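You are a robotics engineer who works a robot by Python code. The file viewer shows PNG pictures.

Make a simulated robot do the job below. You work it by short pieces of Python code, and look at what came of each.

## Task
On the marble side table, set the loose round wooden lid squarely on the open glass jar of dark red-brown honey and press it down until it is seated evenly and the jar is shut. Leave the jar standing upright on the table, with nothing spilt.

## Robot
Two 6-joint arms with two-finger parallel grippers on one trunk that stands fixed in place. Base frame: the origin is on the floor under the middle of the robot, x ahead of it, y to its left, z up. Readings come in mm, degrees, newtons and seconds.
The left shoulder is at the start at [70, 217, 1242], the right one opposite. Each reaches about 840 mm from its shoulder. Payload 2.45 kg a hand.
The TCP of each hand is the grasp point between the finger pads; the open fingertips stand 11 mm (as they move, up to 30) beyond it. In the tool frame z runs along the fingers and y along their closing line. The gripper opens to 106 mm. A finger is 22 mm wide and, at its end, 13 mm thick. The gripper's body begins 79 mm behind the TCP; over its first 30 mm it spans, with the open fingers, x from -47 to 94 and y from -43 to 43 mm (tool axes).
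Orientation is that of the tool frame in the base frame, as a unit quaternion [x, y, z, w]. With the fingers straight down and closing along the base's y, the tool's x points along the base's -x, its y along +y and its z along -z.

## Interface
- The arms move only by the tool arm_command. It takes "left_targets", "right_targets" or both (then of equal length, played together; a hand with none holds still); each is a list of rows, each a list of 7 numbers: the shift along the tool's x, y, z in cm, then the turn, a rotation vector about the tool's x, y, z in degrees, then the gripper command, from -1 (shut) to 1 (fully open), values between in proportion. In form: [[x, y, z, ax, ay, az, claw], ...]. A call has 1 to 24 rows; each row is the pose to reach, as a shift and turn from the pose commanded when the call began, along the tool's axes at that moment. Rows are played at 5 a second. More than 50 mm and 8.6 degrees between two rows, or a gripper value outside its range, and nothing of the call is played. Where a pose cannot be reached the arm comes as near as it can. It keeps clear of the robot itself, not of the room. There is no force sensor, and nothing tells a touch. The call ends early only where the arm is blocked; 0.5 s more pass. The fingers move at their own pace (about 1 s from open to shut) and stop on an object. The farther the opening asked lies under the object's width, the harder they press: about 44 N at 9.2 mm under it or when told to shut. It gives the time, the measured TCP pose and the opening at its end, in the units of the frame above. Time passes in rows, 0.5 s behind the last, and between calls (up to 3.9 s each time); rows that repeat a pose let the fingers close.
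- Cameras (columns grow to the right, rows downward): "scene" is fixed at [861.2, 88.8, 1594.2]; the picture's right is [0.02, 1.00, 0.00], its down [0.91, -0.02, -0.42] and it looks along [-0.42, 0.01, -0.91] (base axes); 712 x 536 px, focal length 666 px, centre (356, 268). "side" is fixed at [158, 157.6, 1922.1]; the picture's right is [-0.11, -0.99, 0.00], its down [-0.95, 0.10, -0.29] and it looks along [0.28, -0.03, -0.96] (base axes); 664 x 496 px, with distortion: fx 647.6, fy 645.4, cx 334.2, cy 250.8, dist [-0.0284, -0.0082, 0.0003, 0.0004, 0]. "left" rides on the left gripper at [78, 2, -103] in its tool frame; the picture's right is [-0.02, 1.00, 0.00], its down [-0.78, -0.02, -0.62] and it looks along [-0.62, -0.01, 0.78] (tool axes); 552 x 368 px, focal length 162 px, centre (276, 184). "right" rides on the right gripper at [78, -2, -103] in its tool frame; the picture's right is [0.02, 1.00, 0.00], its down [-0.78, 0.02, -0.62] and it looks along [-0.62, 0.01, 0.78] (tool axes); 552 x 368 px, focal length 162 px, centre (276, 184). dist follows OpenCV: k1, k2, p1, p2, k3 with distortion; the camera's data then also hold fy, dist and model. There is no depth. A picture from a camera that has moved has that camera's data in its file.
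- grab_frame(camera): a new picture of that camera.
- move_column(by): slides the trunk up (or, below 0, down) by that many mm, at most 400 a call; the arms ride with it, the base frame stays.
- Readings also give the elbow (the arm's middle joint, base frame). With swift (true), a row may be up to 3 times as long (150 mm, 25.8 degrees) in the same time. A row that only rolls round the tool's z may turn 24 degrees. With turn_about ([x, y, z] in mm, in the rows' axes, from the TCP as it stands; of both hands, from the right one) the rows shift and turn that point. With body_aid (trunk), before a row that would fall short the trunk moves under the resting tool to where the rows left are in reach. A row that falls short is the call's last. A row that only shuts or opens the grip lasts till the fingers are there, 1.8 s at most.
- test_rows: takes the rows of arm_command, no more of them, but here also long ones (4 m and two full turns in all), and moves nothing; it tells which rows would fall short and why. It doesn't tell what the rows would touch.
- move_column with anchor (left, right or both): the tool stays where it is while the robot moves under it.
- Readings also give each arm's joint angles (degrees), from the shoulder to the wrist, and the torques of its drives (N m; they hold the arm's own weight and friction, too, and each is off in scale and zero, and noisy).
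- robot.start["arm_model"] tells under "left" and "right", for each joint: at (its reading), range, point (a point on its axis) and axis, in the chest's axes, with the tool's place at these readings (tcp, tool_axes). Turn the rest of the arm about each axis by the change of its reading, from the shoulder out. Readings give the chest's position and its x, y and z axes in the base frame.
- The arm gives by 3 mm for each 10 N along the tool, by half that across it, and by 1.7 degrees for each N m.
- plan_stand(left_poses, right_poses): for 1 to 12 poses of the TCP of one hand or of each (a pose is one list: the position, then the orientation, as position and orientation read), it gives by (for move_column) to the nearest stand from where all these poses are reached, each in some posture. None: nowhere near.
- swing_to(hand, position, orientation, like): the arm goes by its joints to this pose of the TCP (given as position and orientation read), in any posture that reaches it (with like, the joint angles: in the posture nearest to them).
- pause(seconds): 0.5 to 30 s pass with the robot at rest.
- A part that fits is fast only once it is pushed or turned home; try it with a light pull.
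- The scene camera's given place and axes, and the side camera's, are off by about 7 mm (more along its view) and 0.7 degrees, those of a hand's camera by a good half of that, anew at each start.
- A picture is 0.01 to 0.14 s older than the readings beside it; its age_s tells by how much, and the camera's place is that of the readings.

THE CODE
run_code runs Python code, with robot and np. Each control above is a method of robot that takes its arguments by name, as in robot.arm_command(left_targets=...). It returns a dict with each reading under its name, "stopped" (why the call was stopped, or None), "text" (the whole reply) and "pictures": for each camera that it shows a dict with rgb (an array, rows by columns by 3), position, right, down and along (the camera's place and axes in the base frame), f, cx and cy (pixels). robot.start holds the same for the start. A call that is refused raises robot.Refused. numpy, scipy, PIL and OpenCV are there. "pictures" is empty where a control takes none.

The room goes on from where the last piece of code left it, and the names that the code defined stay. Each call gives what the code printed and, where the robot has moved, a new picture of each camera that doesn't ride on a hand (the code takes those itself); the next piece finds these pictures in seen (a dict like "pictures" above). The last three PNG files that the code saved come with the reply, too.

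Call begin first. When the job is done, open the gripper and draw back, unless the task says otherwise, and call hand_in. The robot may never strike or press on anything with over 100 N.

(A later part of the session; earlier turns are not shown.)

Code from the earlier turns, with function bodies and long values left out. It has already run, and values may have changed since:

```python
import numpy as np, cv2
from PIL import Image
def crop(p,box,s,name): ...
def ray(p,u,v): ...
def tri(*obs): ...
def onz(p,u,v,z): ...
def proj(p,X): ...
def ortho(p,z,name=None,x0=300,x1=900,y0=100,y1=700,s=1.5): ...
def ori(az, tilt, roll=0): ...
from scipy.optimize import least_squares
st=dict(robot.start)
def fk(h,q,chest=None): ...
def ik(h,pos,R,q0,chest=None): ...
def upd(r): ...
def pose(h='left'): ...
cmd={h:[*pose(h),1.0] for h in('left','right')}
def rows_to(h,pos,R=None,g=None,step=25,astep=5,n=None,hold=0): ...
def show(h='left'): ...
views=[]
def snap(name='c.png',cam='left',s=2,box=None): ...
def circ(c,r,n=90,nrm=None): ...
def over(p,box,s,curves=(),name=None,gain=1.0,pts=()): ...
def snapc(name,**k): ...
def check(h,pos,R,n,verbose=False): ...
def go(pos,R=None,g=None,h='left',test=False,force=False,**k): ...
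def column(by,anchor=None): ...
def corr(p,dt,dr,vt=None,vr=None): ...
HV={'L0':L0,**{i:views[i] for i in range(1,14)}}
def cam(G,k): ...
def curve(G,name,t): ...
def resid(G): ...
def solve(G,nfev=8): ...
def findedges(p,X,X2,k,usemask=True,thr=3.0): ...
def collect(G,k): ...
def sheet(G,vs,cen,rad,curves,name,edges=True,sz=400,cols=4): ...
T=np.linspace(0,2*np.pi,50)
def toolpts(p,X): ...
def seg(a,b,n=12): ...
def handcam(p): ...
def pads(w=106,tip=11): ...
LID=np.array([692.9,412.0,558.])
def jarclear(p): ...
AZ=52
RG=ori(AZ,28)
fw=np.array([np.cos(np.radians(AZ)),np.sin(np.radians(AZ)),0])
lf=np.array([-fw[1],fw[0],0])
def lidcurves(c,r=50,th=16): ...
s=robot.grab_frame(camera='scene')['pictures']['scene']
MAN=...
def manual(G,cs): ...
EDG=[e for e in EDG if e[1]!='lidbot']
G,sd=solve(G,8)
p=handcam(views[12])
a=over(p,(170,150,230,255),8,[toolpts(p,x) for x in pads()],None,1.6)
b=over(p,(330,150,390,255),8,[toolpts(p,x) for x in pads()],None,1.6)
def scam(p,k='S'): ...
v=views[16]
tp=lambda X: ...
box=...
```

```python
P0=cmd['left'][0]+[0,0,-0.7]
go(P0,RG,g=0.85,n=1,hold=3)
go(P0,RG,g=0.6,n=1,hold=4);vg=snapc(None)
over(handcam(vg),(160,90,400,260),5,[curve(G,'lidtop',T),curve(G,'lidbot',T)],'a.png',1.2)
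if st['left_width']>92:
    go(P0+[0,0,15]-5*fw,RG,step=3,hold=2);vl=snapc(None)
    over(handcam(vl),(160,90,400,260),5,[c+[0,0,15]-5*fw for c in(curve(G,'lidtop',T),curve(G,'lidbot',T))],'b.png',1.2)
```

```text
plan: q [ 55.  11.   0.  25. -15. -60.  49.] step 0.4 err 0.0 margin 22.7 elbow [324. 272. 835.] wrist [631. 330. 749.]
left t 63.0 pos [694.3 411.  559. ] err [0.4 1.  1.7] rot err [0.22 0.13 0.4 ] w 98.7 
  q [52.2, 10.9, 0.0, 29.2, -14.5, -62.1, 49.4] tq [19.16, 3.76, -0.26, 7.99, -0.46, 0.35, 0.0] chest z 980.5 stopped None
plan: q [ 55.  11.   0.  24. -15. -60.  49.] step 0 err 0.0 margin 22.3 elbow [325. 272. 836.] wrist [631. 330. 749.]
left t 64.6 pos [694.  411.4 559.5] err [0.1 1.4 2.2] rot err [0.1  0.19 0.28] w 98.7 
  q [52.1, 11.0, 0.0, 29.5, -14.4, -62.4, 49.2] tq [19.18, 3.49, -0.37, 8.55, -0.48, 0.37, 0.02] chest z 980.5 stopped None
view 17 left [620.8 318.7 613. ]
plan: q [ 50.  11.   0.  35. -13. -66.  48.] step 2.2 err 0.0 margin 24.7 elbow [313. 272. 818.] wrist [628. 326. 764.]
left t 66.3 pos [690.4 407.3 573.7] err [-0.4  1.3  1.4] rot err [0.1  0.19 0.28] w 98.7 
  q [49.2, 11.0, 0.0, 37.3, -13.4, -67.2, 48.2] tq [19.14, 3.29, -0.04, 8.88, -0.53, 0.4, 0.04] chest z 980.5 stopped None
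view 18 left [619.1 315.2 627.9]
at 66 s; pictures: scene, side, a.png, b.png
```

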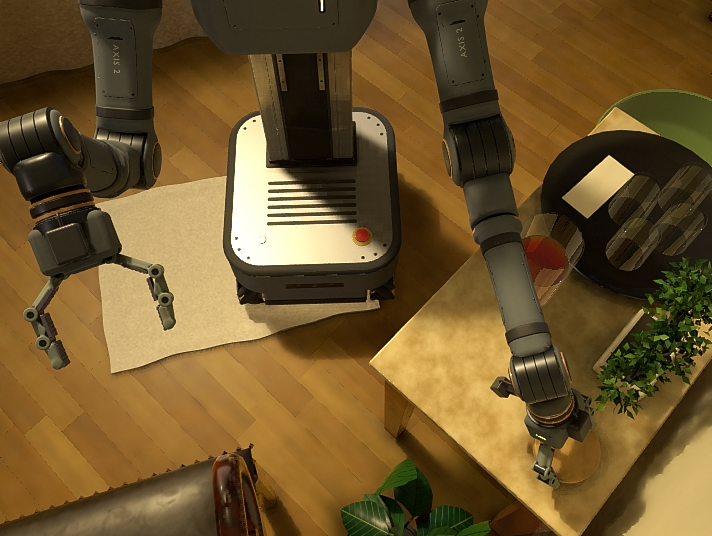

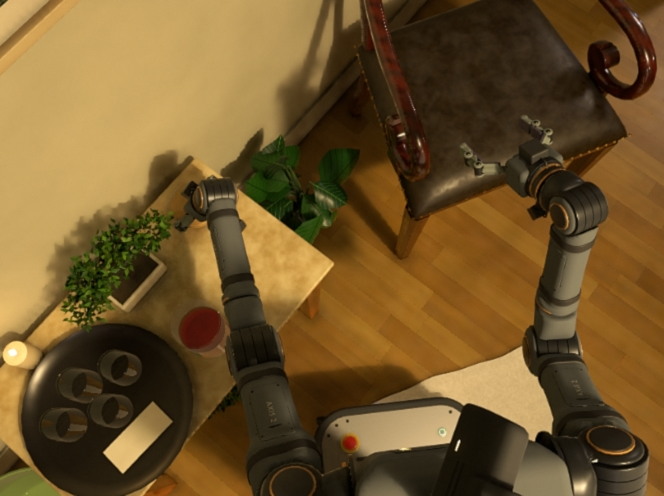

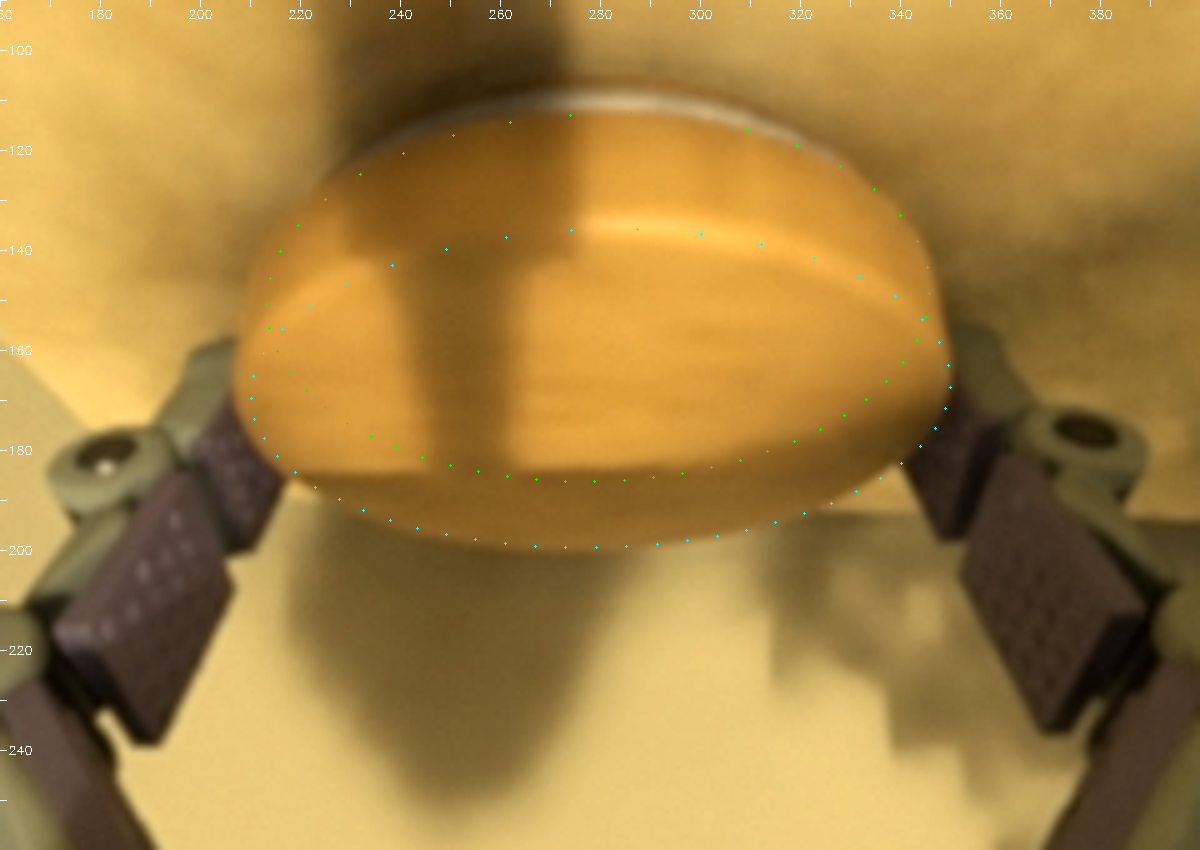

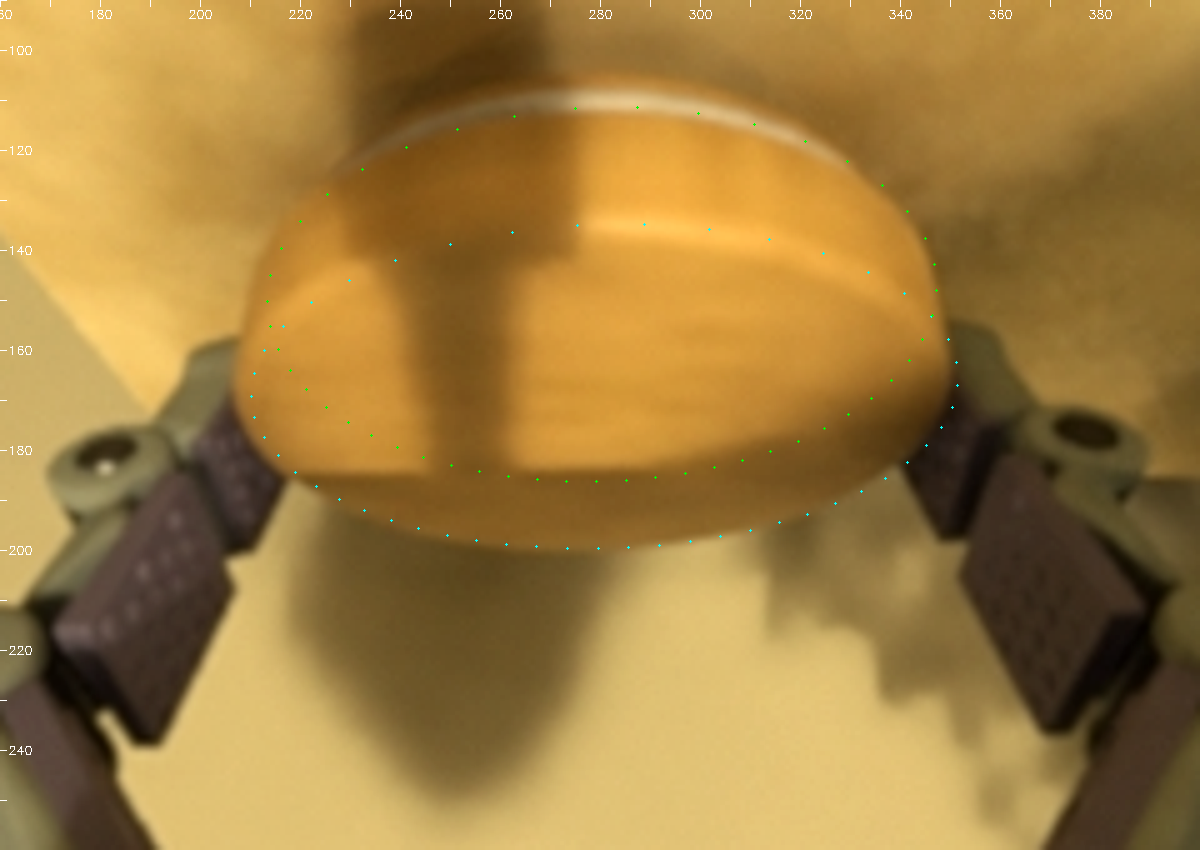

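```python
go([615,310,600],RG,step=8,hold=1)
column(180)
column(80,'left')
v=snapc('a.png')
go([470,340,775],RG,step=8,hold=1,test=True)
```

```text
plan: q [ 28.   2.   0.  78. -20. -88.  49.] step 4.9 err 0.0 margin 25.0 elbow [234. 226. 732.] wrist [552. 230. 792.]
left t 70.7 pos [614.8 311.2 599.7] err [-0.2  1.2 -0.3] rot err [0.1  0.19 0.28] w 98.7 
  q [27.4, 1.8, 0.0, 79.0, -20.2, -88.3, 49.1] tq [16.1, 1.21, -0.57, 9.04, -0.44, 0.55, 0.03] chest z 980.5 stopped None
column 179.0999999999999 None
left t 73.3 pos [614.3 309.7 778.9] err [-0.7 -0.3 -1.1] rot err [0.1  0.19 0.28] w 98.7 
  q [27.2, 1.9, 0.0, 79.1, -20.1, -88.3, 49.1] tq [15.5, 1.06, -0.13, 9.23, -0.52, 0.51, -0.01] chest z 1159.6 stopped None
column 80.70000000000005 None
left t 75.4 pos [614.9 309.8 778.3] err [-0.1 -0.2 -1.7] rot err [0.1  0.19 0.28] w 98.7 
  q [25.9, 1.6, 0.0, 66.7, -21.1, -75.5, 54.0] tq [16.02, 1.39, -0.17, 8.81, -0.53, 0.32, -0.05] chest z 1240.3 stopped None
view 19 left [542.7 218.5 834.3]
plan: q [ -3.  10.   0. 102. -13. -82.  54.] step 2.5 err 0.0 margin 25.1 elbow [ 84. 266. 947.] wrist [407. 260. 967.]
20 True every row is in reach
at 75 s; pictures: scene, side, a.png
```

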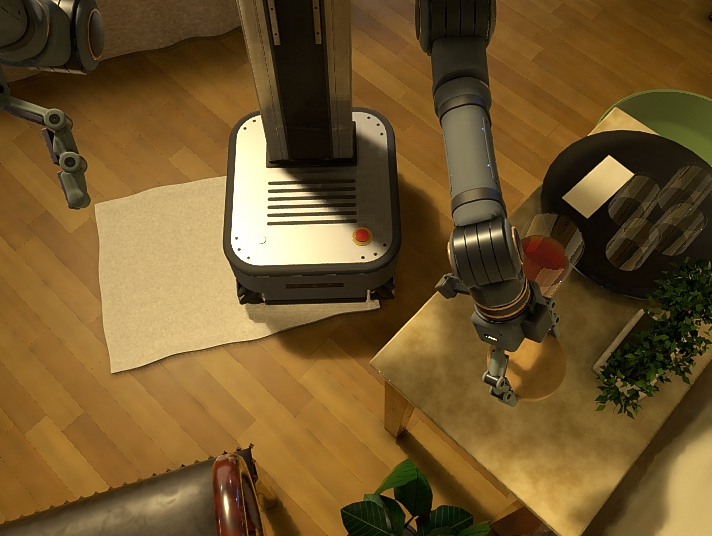

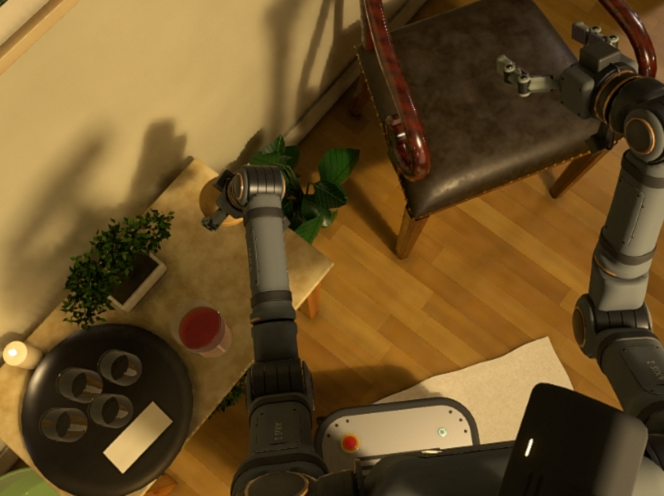

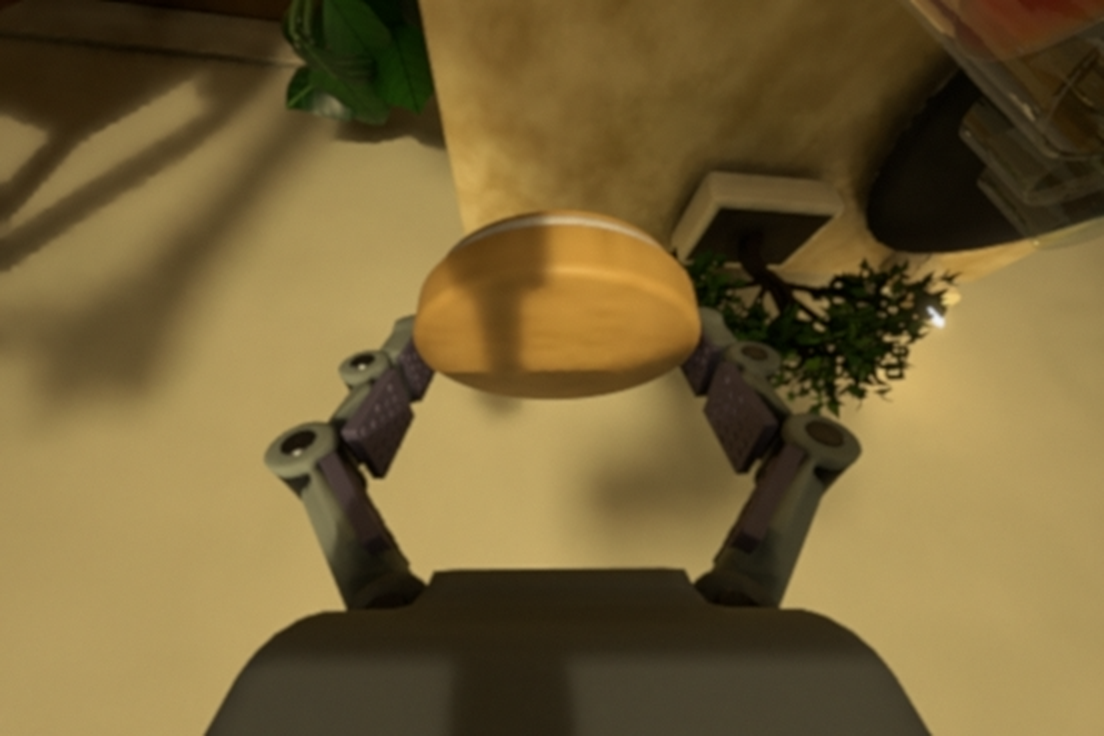

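```python
JAR=np.array([*G['honey'][:2],699.])
go([470,330,775],RG,step=8)
go([*(JAR[:2]-35*fw[:2]),765],RG,step=8,hold=1);va=snapc('a.png')
go([JAR[0]+1,JAR[1]+1,752],RG,step=5,hold=2);vb=snapc(None)
def jarcurves(c=None):
    c=JAR if c is None else c
    return [circ([c[0],c[1],G['honey'][2]],G['honey'][3],60),circ(c,49.5,60)]
over(handcam(vb),(160,0,400,220),5,jarcurves(),'b.png',1.2)
```

```text
plan: q [ -3.   8.   0. 102. -15. -82.  53.] step 2.5 err 0.0 margin 25.0 elbow [ 84. 255. 945.] wrist [407. 250. 967.]
left t 79.8 pos [470.7 330.8 774.2] err [ 0.7  0.8 -0.8] rot err [0.1  0.19 0.28] w 98.7 
  q [-3.3, 7.1, 0.0, 102.5, -15.4, -82.3, 53.5] tq [7.94, 3.19, -0.17, 9.23, -0.5, 0.33, 0.06] chest z 1240.8 stopped None
plan: q [-22.  22.   0. 115.  -4. -78.  64.] step 1.6 err 0.0 margin 28.9 elbow [ -5. 329. 975.] wrist [315. 288. 957.]
left t 82.9 pos [378.4 366.4 765.3] err [ 0.2 -1.4  0.3] rot err [0.1  0.19 0.28] w 98.7 
  q [-22.1, 22.1, 0.0, 115.6, -4.6, -78.7, 63.7] tq [3.25, 5.48, -0.34, 8.93, -0.52, 0.21, 0.05] chest z 1240.9 stopped None
view 20 left [305.5 275.5 819.5]
plan: q [-17.  26.   0. 108.   0. -75.  63.] step 0.9 err 0.0 margin 29.9 elbow [ 18. 347. 978.] wrist [338. 316. 944.]
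left t 85.0 pos [401.5 396.8 752.9] err [0.7 0.4 0.9] rot err [0.1  0.19 0.28] w 98.7 
  q [-17.8, 26.2, 0.0, 108.5, -0.2, -75.6, 63.8] tq [4.58, 6.53, -0.51, 8.39, -0.54, 0.38, 0.04] chest z 1240.9 stopped None
view 21 left [328.5 304.7 807. ]
at 85 s; pictures: scene, side, a.png, b.png
```

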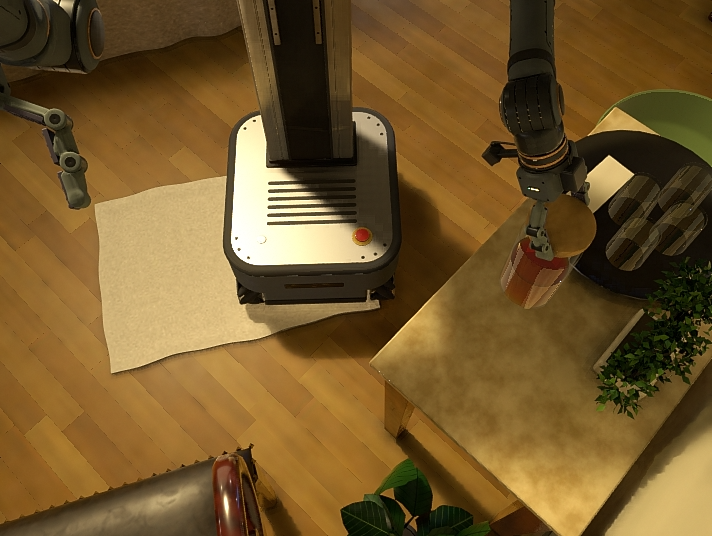

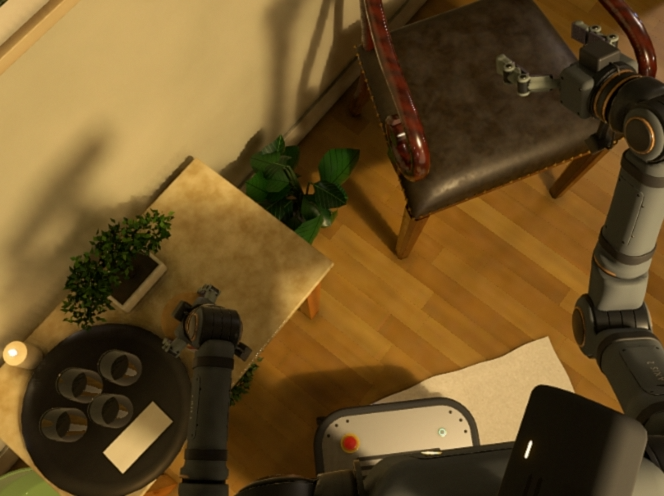

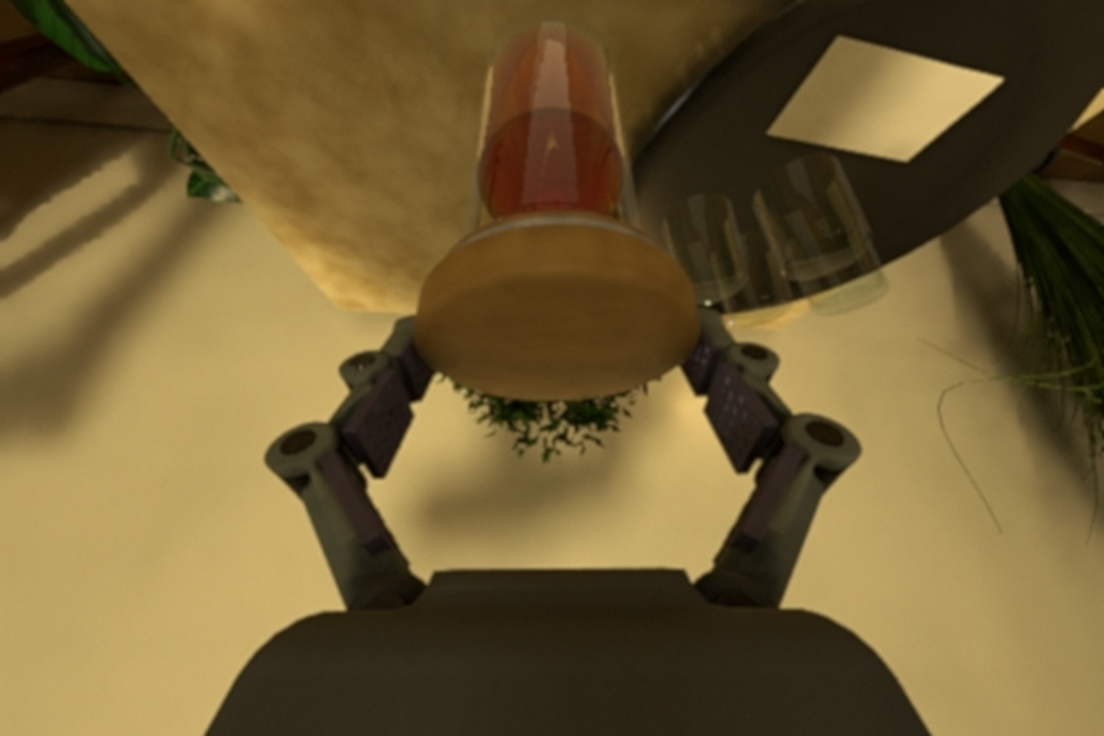

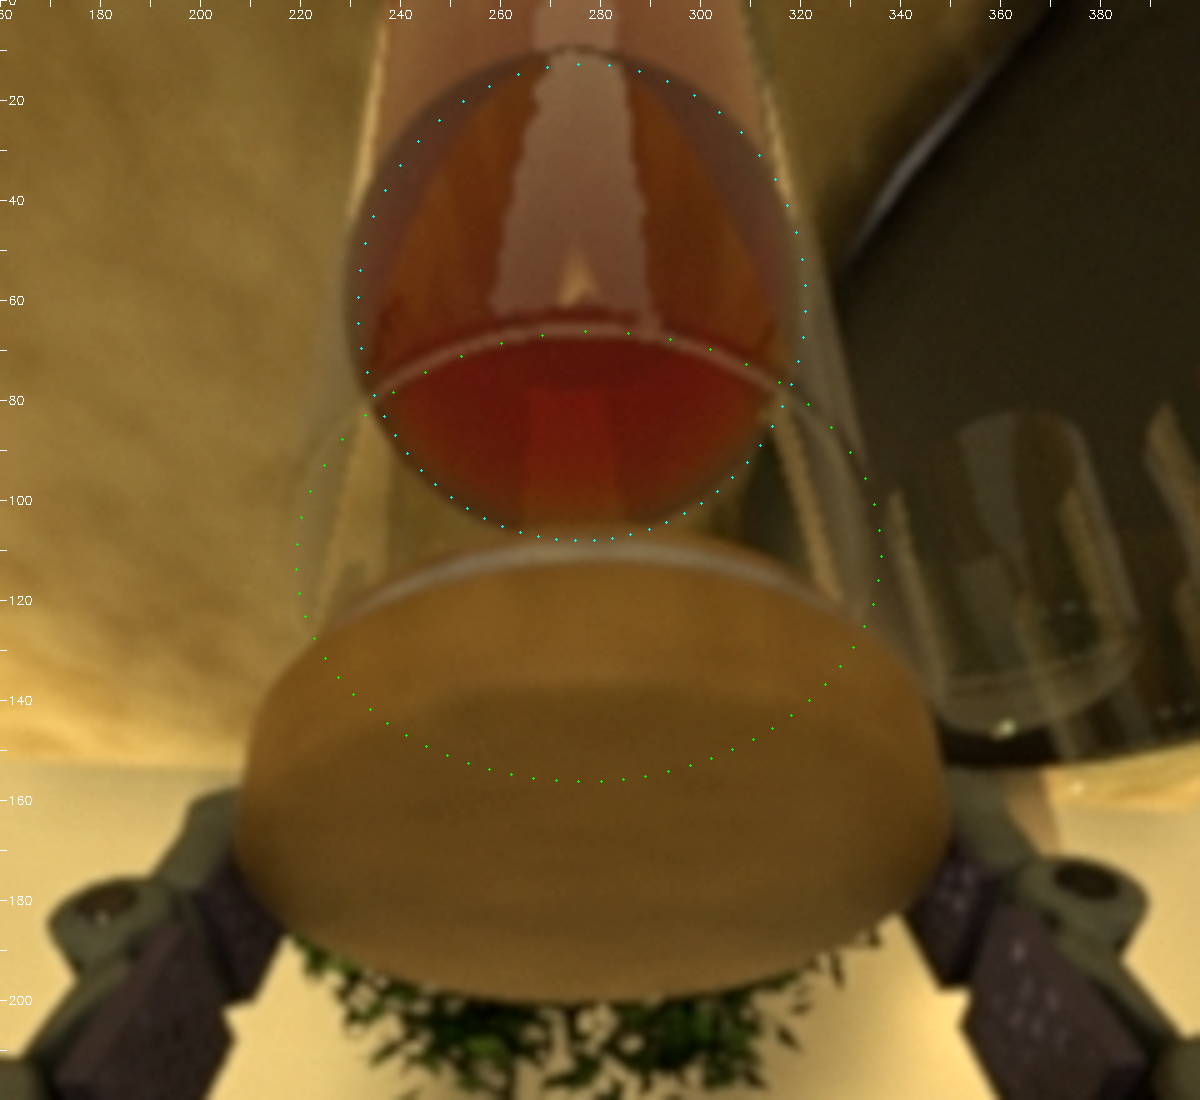

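```python
def fitcirc(p,uv,c0,r,free=(0,1),zs=None):
    # uv: image points of horizontal circles; zs: height offsets per point
    uv=np.array(uv,float);zs=np.zeros(len(uv)) if zs is None else np.array(zs,float);x0=np.r_[c0,r].astype(float);t=np.linspace(0,2*np.pi,721)
    def f(x):
        y=x0.copy();y[list(free)]=x;out=[]
        for u,dz in zip(uv,zs):
            C=proj(p,np.c_[y[0]+y[3]*np.cos(t),y[1]+y[3]*np.sin(t),y[2]+dz+0*t]);j=np.linalg.norm(C[:-1]-u,axis=1).argmin();tg=C[j+1]-C[j];tg/=np.linalg.norm(tg);out.append((u-C[j])@[tg[1],-tg[0]])
        return np.array(out)
    s=least_squares(f,x0[list(free)],diff_step=1e-5,loss='soft_l1',f_scale=.5);y=x0.copy();y[list(free)]=s.x;return y,np.sqrt(np.mean(s.fun**2))
def autocirc(p,c,r,angs,k=3,usemask=False):
    p=dict(p);p['cache']={};t=np.radians(angs);X=lambda t:np.c_[c[0]+r*np.cos(t),c[1]+r*np.sin(t),c[2]+0*t]
    uv,nn,ok=findedges(p,X(t),X(t+1e-3),k,usemask=usemask,thr=2);return uv[ok]
p=handcam(vb);tcp=vb['tcp'][0]
top=MAN[16]['lidtop'];bot=MAN[16]['lidbot']
sh=np.array([-.3,-.2])
y,e=fitcirc(p,np.array(top+bot)+sh,tcp,50.2,(0,1,2),[-.6]*len(top)+[-15.8]*len(bot));print('lid (hand)',y,e,'rel tcp',y[:3]-tcp);lidh=y
hz=G['honey'][2]
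uv=autocirc(p,[*JAR[:2],hz],47.3,np.r_[AZ+np.arange(25,336,8)],3)
for fr in((0,1),(0,1,3),(0,1,2)):
    y,e=fitcirc(p,uv,[*JAR[:2],hz],46.6,fr);print('honey',y,e,'jar-lid fw,lf',(y[:2]-lidh[:2])@fw[:2],(y[:2]-lidh[:2])@lf[:2])
im=over(p,(200,0,360,130),8,[],None,1.6)
for u in (uv-[200,0])*8: cv2.circle(im,(int(u[0]),int(u[1])),2,(0,255,255),-1)
Image.fromarray(im).save('a.png')
s=scam(robot.grab_frame(camera='scene')['pictures']['scene'])
over(s,(490,180,610,315),8,[circ(lidh[:3],50.2,60),circ(lidh[:3]-[0,0,15.8],50.2,60),*jarcurves()],'b.png',1.6)
```

```text
lid (hand) [399.98 395.44 753.47  50.2 ] 0.5012630617974925 rel tcp [-1.52 -1.36  0.57]
honey [400.22 392.93 625.12  46.6 ] 1.638838262664026 jar-lid fw,lf -1.8317368470991933 -1.7422968638775267
honey [400.54 393.99 625.12  47.62] 1.1295009790980095 jar-lid fw,lf -0.7947756652764877 -1.336316233823449
honey [399.05 392.12 628.98  46.6 ] 1.1295012803860638 jar-lid fw,lf -3.1862778475914117 -1.3214404125087569
at 85 s; pictures: a.png, b.png
```

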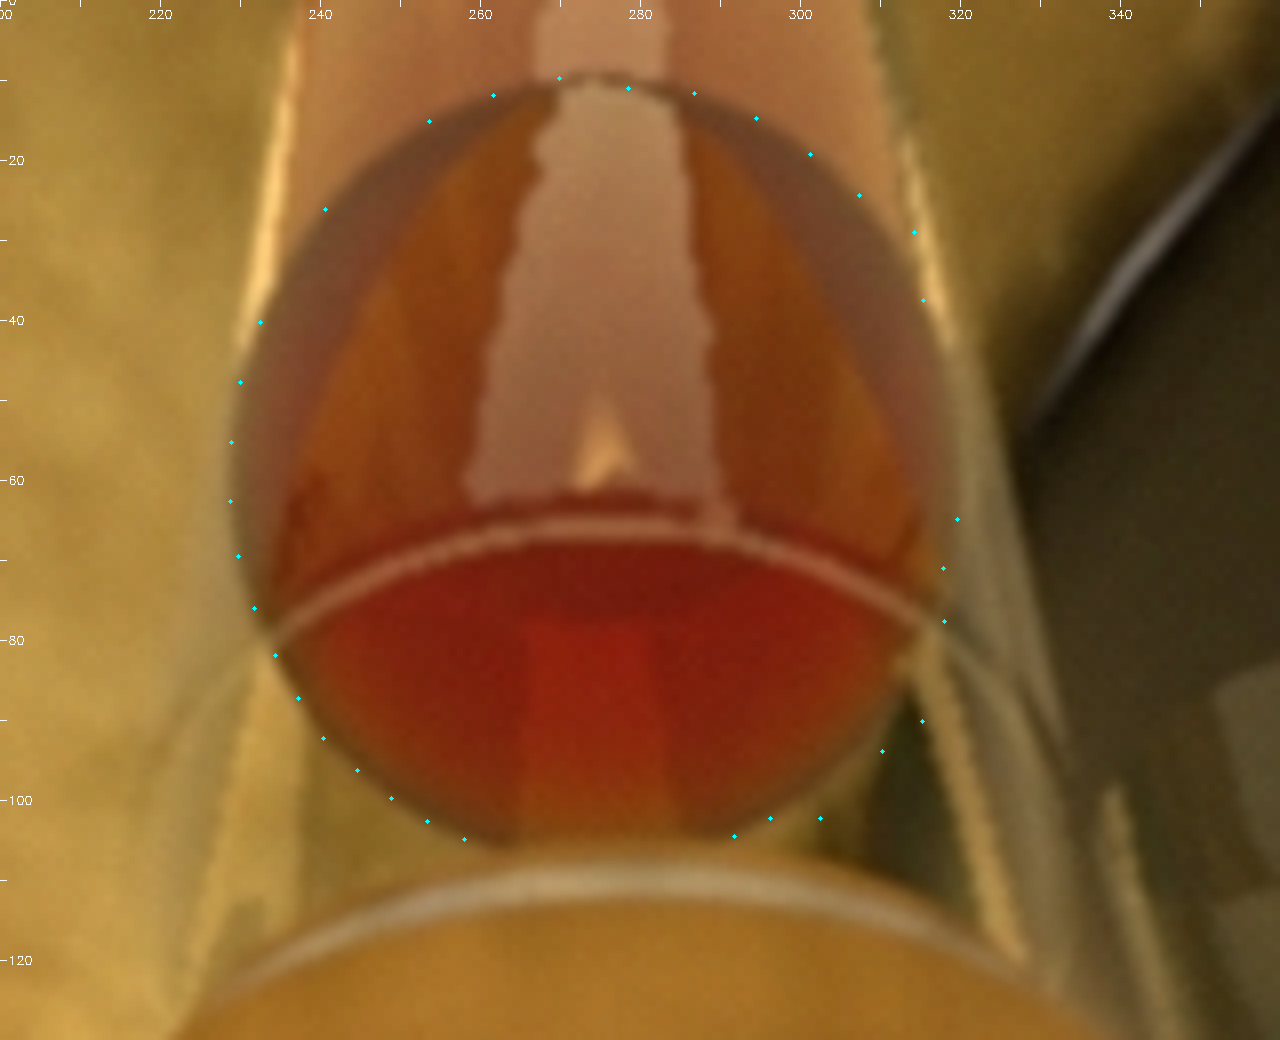

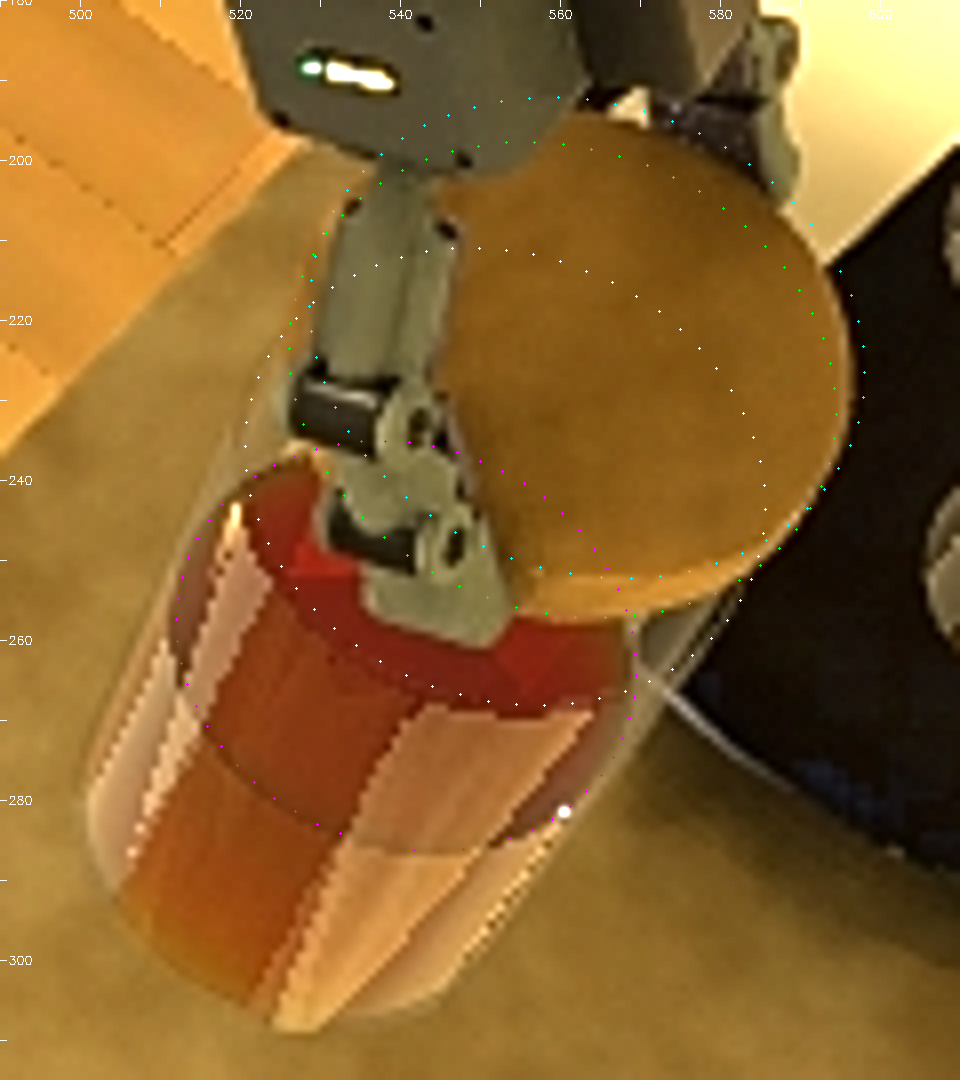

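```python
PT=cmd['left'][0]-1.6*lf-0.5*fw
go([PT[0],PT[1],731],RG,step=3,hold=2);vc=snapc(None)
p=handcam(vc);tcp=vc['tcp'][0];lidh=tcp+[-1.52,-1.36,.57]
over(p,(190,20,370,210),6,[circ(lidh-[0,0,15.8],50.2,60),circ([*lidh[:2],699],49.5,60),circ([*lidh[:2],hz],47.3,60)],'a.png',1.6)
s=scam(robot.grab_frame(camera='scene')['pictures']['scene'])
over(s,(490,180,610,315),8,[circ(lidh[:3],50.2,60),circ(lidh[:3]-[0,0,15.8],50.2,60),*jarcurves()],'b.png',1.6)
```

```text
plan: q [-17.  23.   0. 104.  -2. -72.  62.] step 0.5 err 0.0 margin 36.7 elbow [ 20. 334. 972.] wrist [339. 315. 923.]
left t 87.1 pos [401.9 395.5 730.2] err [ 0.2  0.5 -0.8] rot err [0.1  0.19 0.28] w 98.7 
  q [-17.2, 23.4, 0.0, 104.8, -2.5, -72.4, 62.7] tq [4.85, 5.69, -0.39, 8.44, -0.56, 0.38, 0.01] chest z 1240.9 stopped None
view 22 left [329.1 303.6 784.4]
at 87 s; pictures: scene, side, a.png, b.png
```

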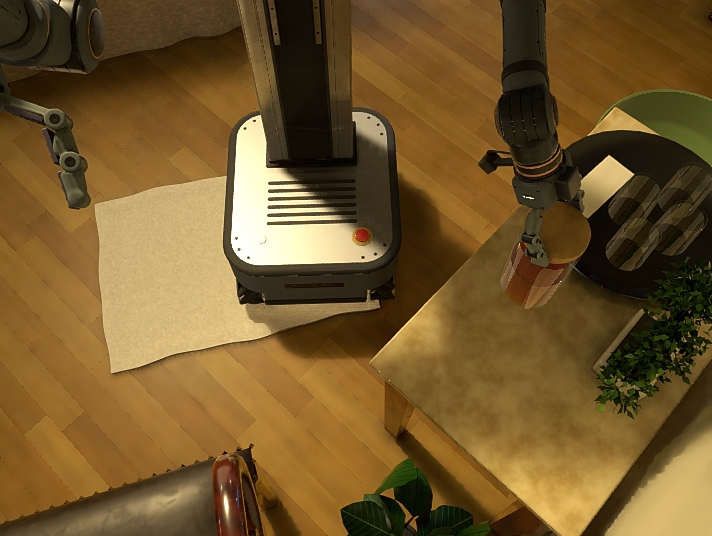

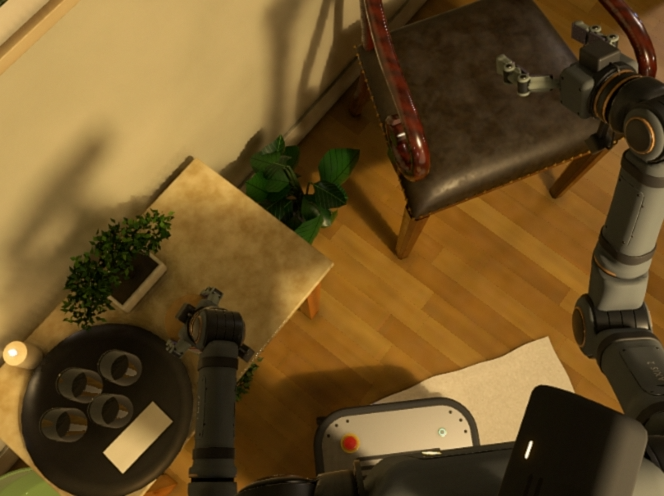

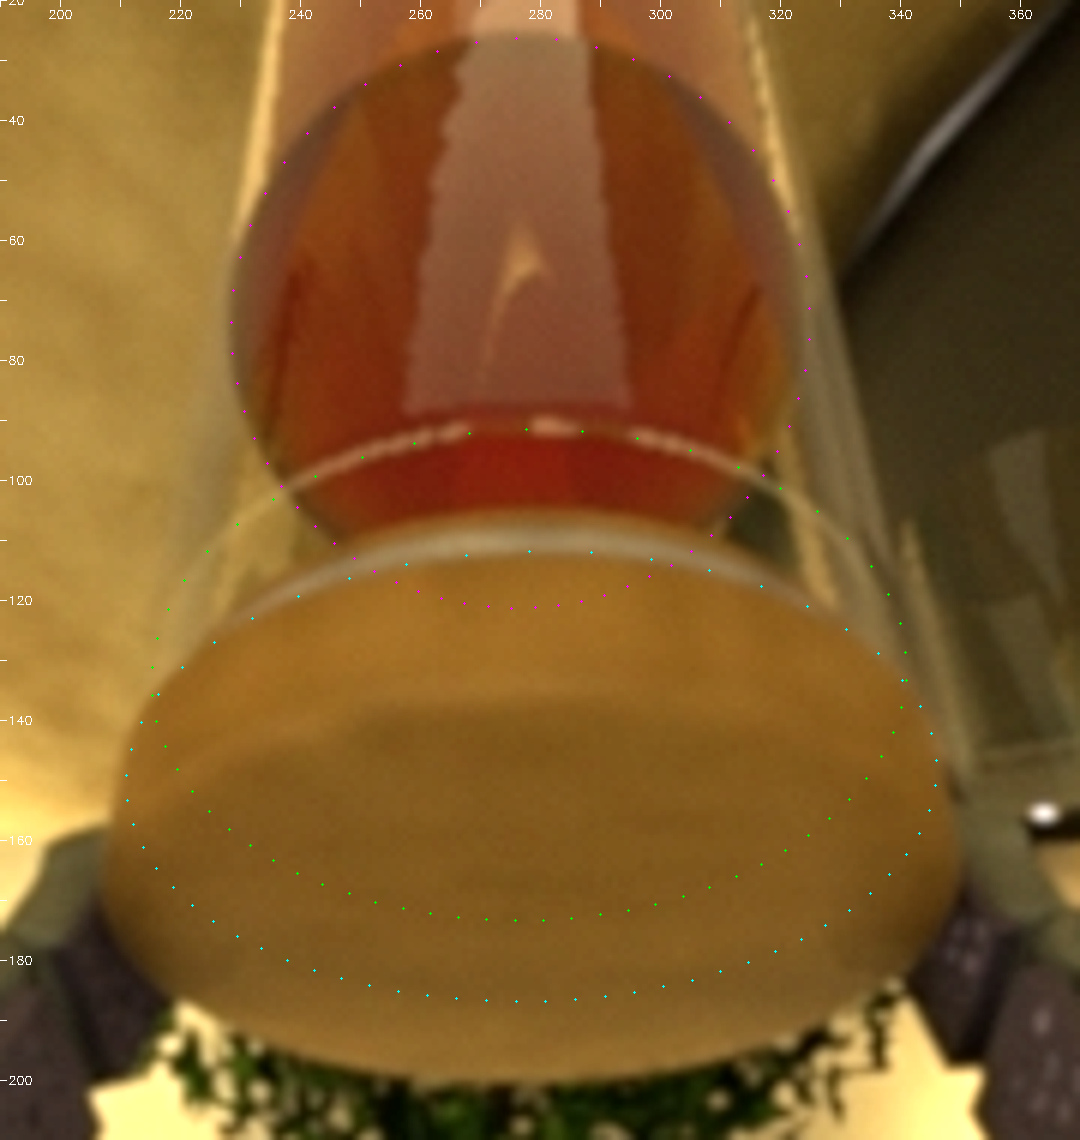

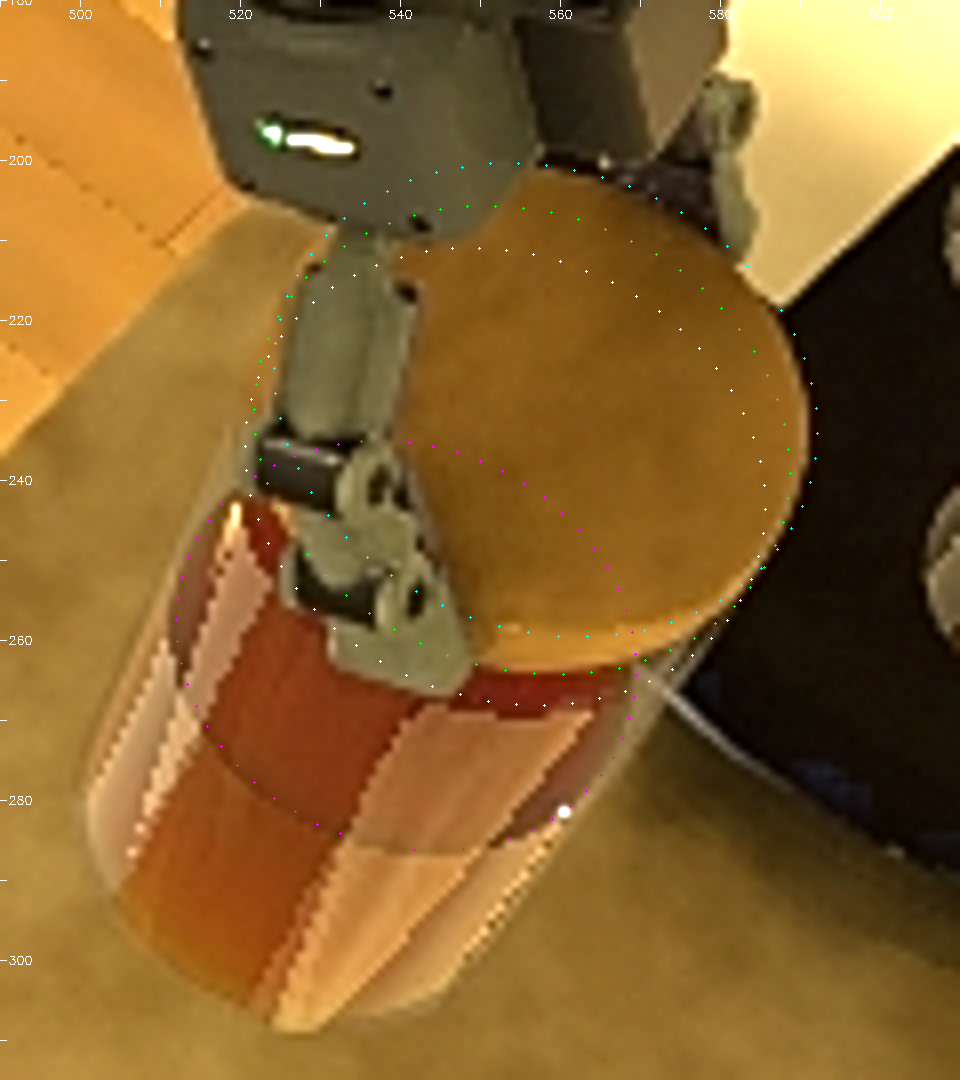

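```python
PT=cmd['left'][0]+0.4*fw
def look(nm,gain=1.6):
    v=snapc(None);p=handcam(v);lidh=v['tcp'][0]+[-1.52,-1.36,.57]
    over(p,(190,30,370,210),6,[circ(lidh-[0,0,15.8],50.2,60),circ([*lidh[:2],699],49.5,60),circ([*lidh[:2],hz],47.3,60)],nm,gain);return v
go([PT[0],PT[1],722],RG,step=1.5,hold=2);look('a.png')
go([PT[0],PT[1],716],RG,step=1.2,hold=2);look('b.png')
```

```text
plan: q [-16.  23.   0. 102.  -3. -70.  62.] step 0.3 err 0.0 margin 40.5 elbow [ 21. 330. 970.] wrist [339. 315. 914.]
left t 89.0 pos [402.7 395.1 722.5] err [ 0.7 -0.2  0.5] rot err [0.1  0.19 0.28] w 98.7 
  q [-16.8, 22.4, 0.0, 103.1, -3.4, -71.0, 62.4] tq [4.56, 5.29, -0.45, 8.4, -0.51, 0.29, -0.01] chest z 1240.9 stopped None
view 23 left [329.9 303.1 777. ]
plan: q [-16.  22.   0. 101.  -3. -69.  62.] step 0.2 err 0.0 margin 42.2 elbow [ 21. 327. 968.] wrist [339. 315. 908.]
left t 90.7 pos [400.8 395.7 716.6] err [-1.2  0.4  0.6] rot err [ 0.09 -0.06  0.24] w 98.7 
  q [-16.5, 21.9, 0.0, 101.8, -3.8, -69.9, 62.3] tq [4.3, 4.62, -0.29, 7.07, -0.16, 0.0, -0.03] chest z 1241.0 stopped None
view 24 left [329.  302.3 772. ]
at 91 s; pictures: scene, side, a.png, b.png
```

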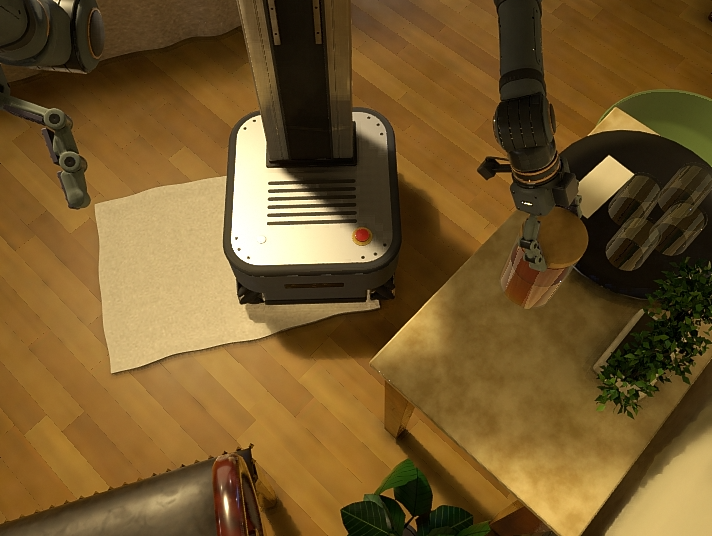

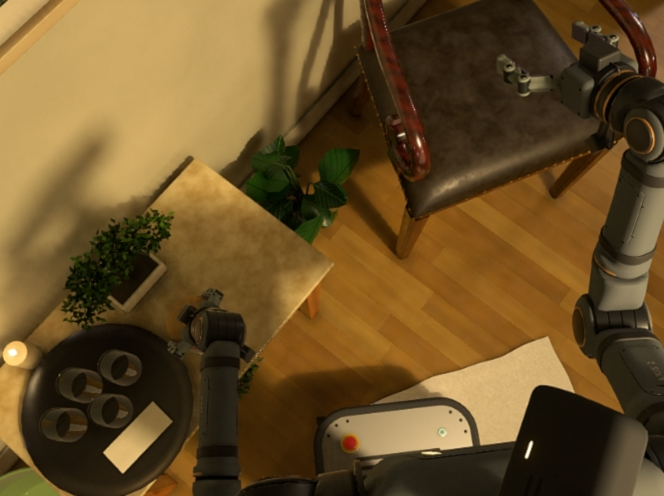

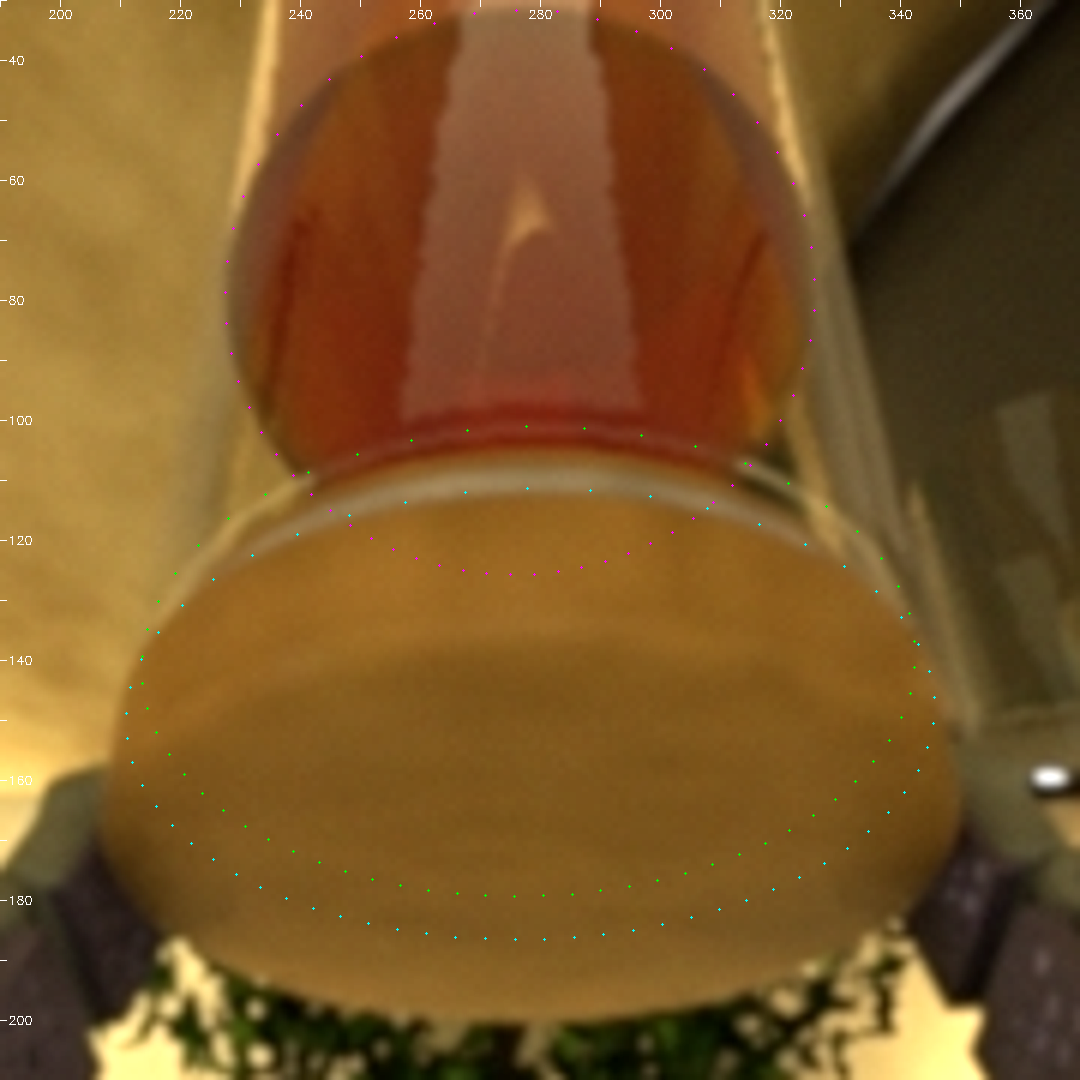

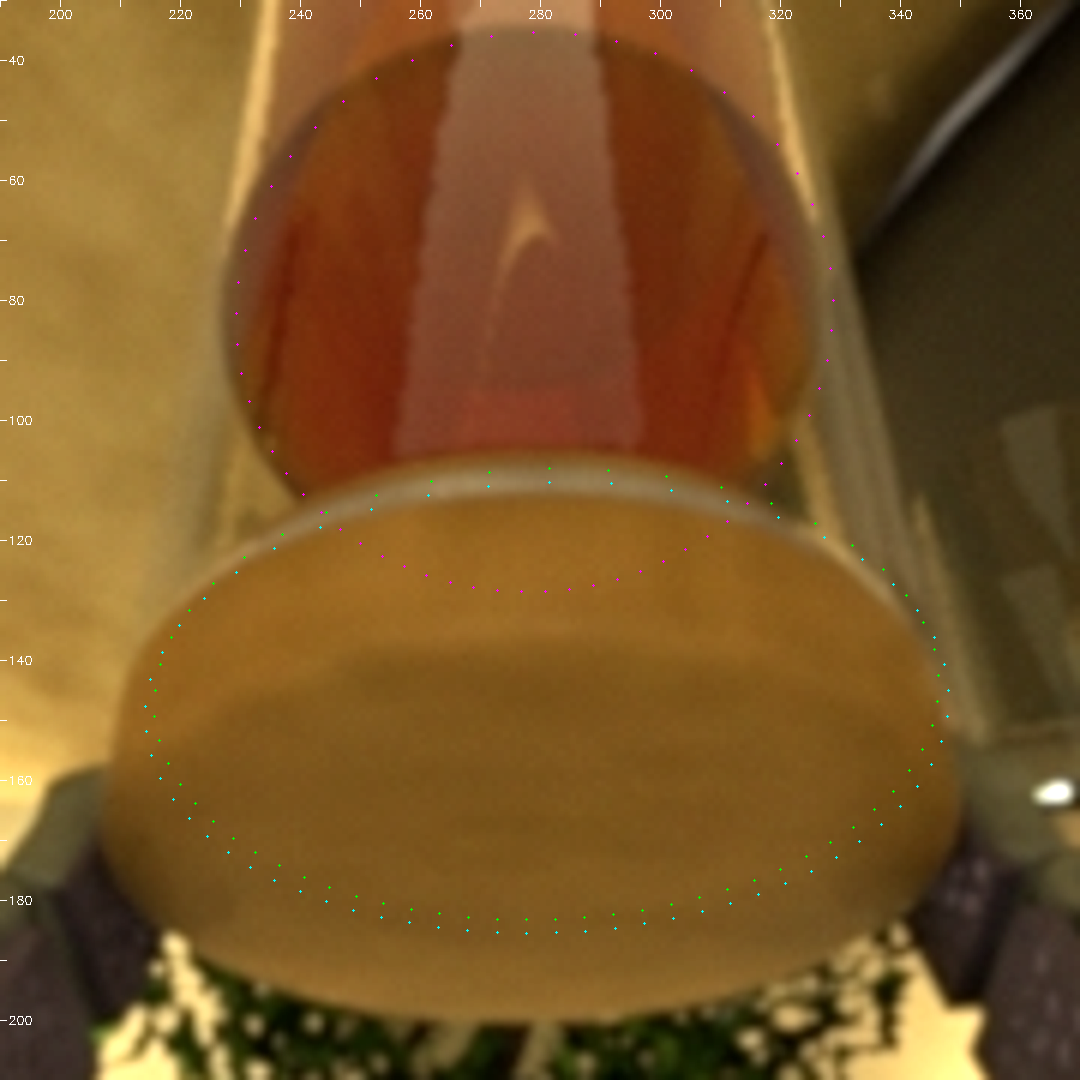

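```python
def lookraw(nm):
    v=snapc(None);over(v,(190,30,370,210),6,[],nm,1.6);return v
go([PT[0],PT[1],712],RG,step=1,hold=2);v1=lookraw('a.png')
go([PT[0],PT[1],708],RG,step=1,hold=2);v2=lookraw('b.png')
s=scam(robot.grab_frame(camera='scene')['pictures']['scene'])
over(s,(490,180,610,315),8,[circ(JAR+[0,0,15.8],50.2,60),*jarcurves()],'c.png',1.6)
```

```text
plan: q [-16.  22.   0. 100.  -4. -69.  62.] step 0.2 err 0.0 margin 43.4 elbow [ 22. 325. 967.] wrist [339. 315. 904.]
left t 92.2 pos [400.9 395.3 716.3] err [-1.1 -0.   4.3] rot err [0.42 0.1  0.21] w 98.7 
  q [-16.3, 21.6, 0.0, 101.4, -4.2, -69.9, 62.1] tq [1.63, 2.82, -0.29, 4.81, 0.9, 0.08, 0.07] chest z 1241.0 stopped None
view 25 left [329.9 303.4 771. ]
plan: q [-16.  21.   0.  99.  -4. -68.  62.] step 0.2 err 0.0 margin 44.0 elbow [ 23. 323. 966.] wrist [339. 315. 900.]
left t 93.7 pos [402.1 394.5 716. ] err [ 0.1 -0.8  8. ] rot err [0.72 0.25 0.28] w 98.7 
  q [-15.9, 21.2, 0.0, 101.0, -4.8, -70.0, 61.8] tq [-0.32, 1.6, -0.21, 3.05, 1.74, 0.36, 0.11] chest z 1241.1 stopped None
clock: 93.7
left_position: [402.1, 394.5, 716.0]
left_orientation: [-0.426, 0.871, 0.113, 0.218]
left_width: 98.7
left_joint angles: [-15.9, 21.2, 0.0, 101.0, -4.8, -70.0, 61.8]
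left_joint torques: [-0.32, 1.6, -0.21, 3.05, 1.74, 0.36, 0.11]
left_elbow: [20.9, 322.9, 964.7]
right_position: [617.4, -173.0, 1182.7]
right_orientation: [-0.151, 0.852, 0.089, 0.494]
right_width: 105.9
right_joint angles: [35.7, 6.5, 0.0, 117.1, 23.3, -92.9, -6.2]
right_joint torques: [11.2, 1.42, 0.41, 4.17, 0.06, 0.92, 0.03]
right_elbow: [266.7, -252.8, 1023.1]
left joints allow a turn about the tool's z of: [230.0, -110.0]
trunk travel left (down, up): [-714.0, 226.0]
chest position: [0.9, -0.8, 1241.1]
chest axes: [[1.0, 0.0001, -0.0004], [-0.0001, 1.0, 0.0008], [0.0004, -0.0008, 1.0]]
Traceback (most recent call last):
  File "code36", line 5, in <module>
    go([PT[0],PT[1],708],RG,step=1,hold=2);v2=lookraw('b.png')
    ~~^^^^^^^^^^^^^^^^^^^^^^^^^^^^^^^^^^^^
  File "code13", line 22, in go
    if r['stopped'] or np.linalg.norm(pose(h)[0]-p)>6 or 'out of reach' in r['text']: print(r['text']);raise RuntimeError('off plan')
                                                                                                       ^^^^^^^^^^^^^^^^^^^^^^^^^^^^^^
RuntimeError: off plan
at 94 s; pictures: scene, side, a.png
```

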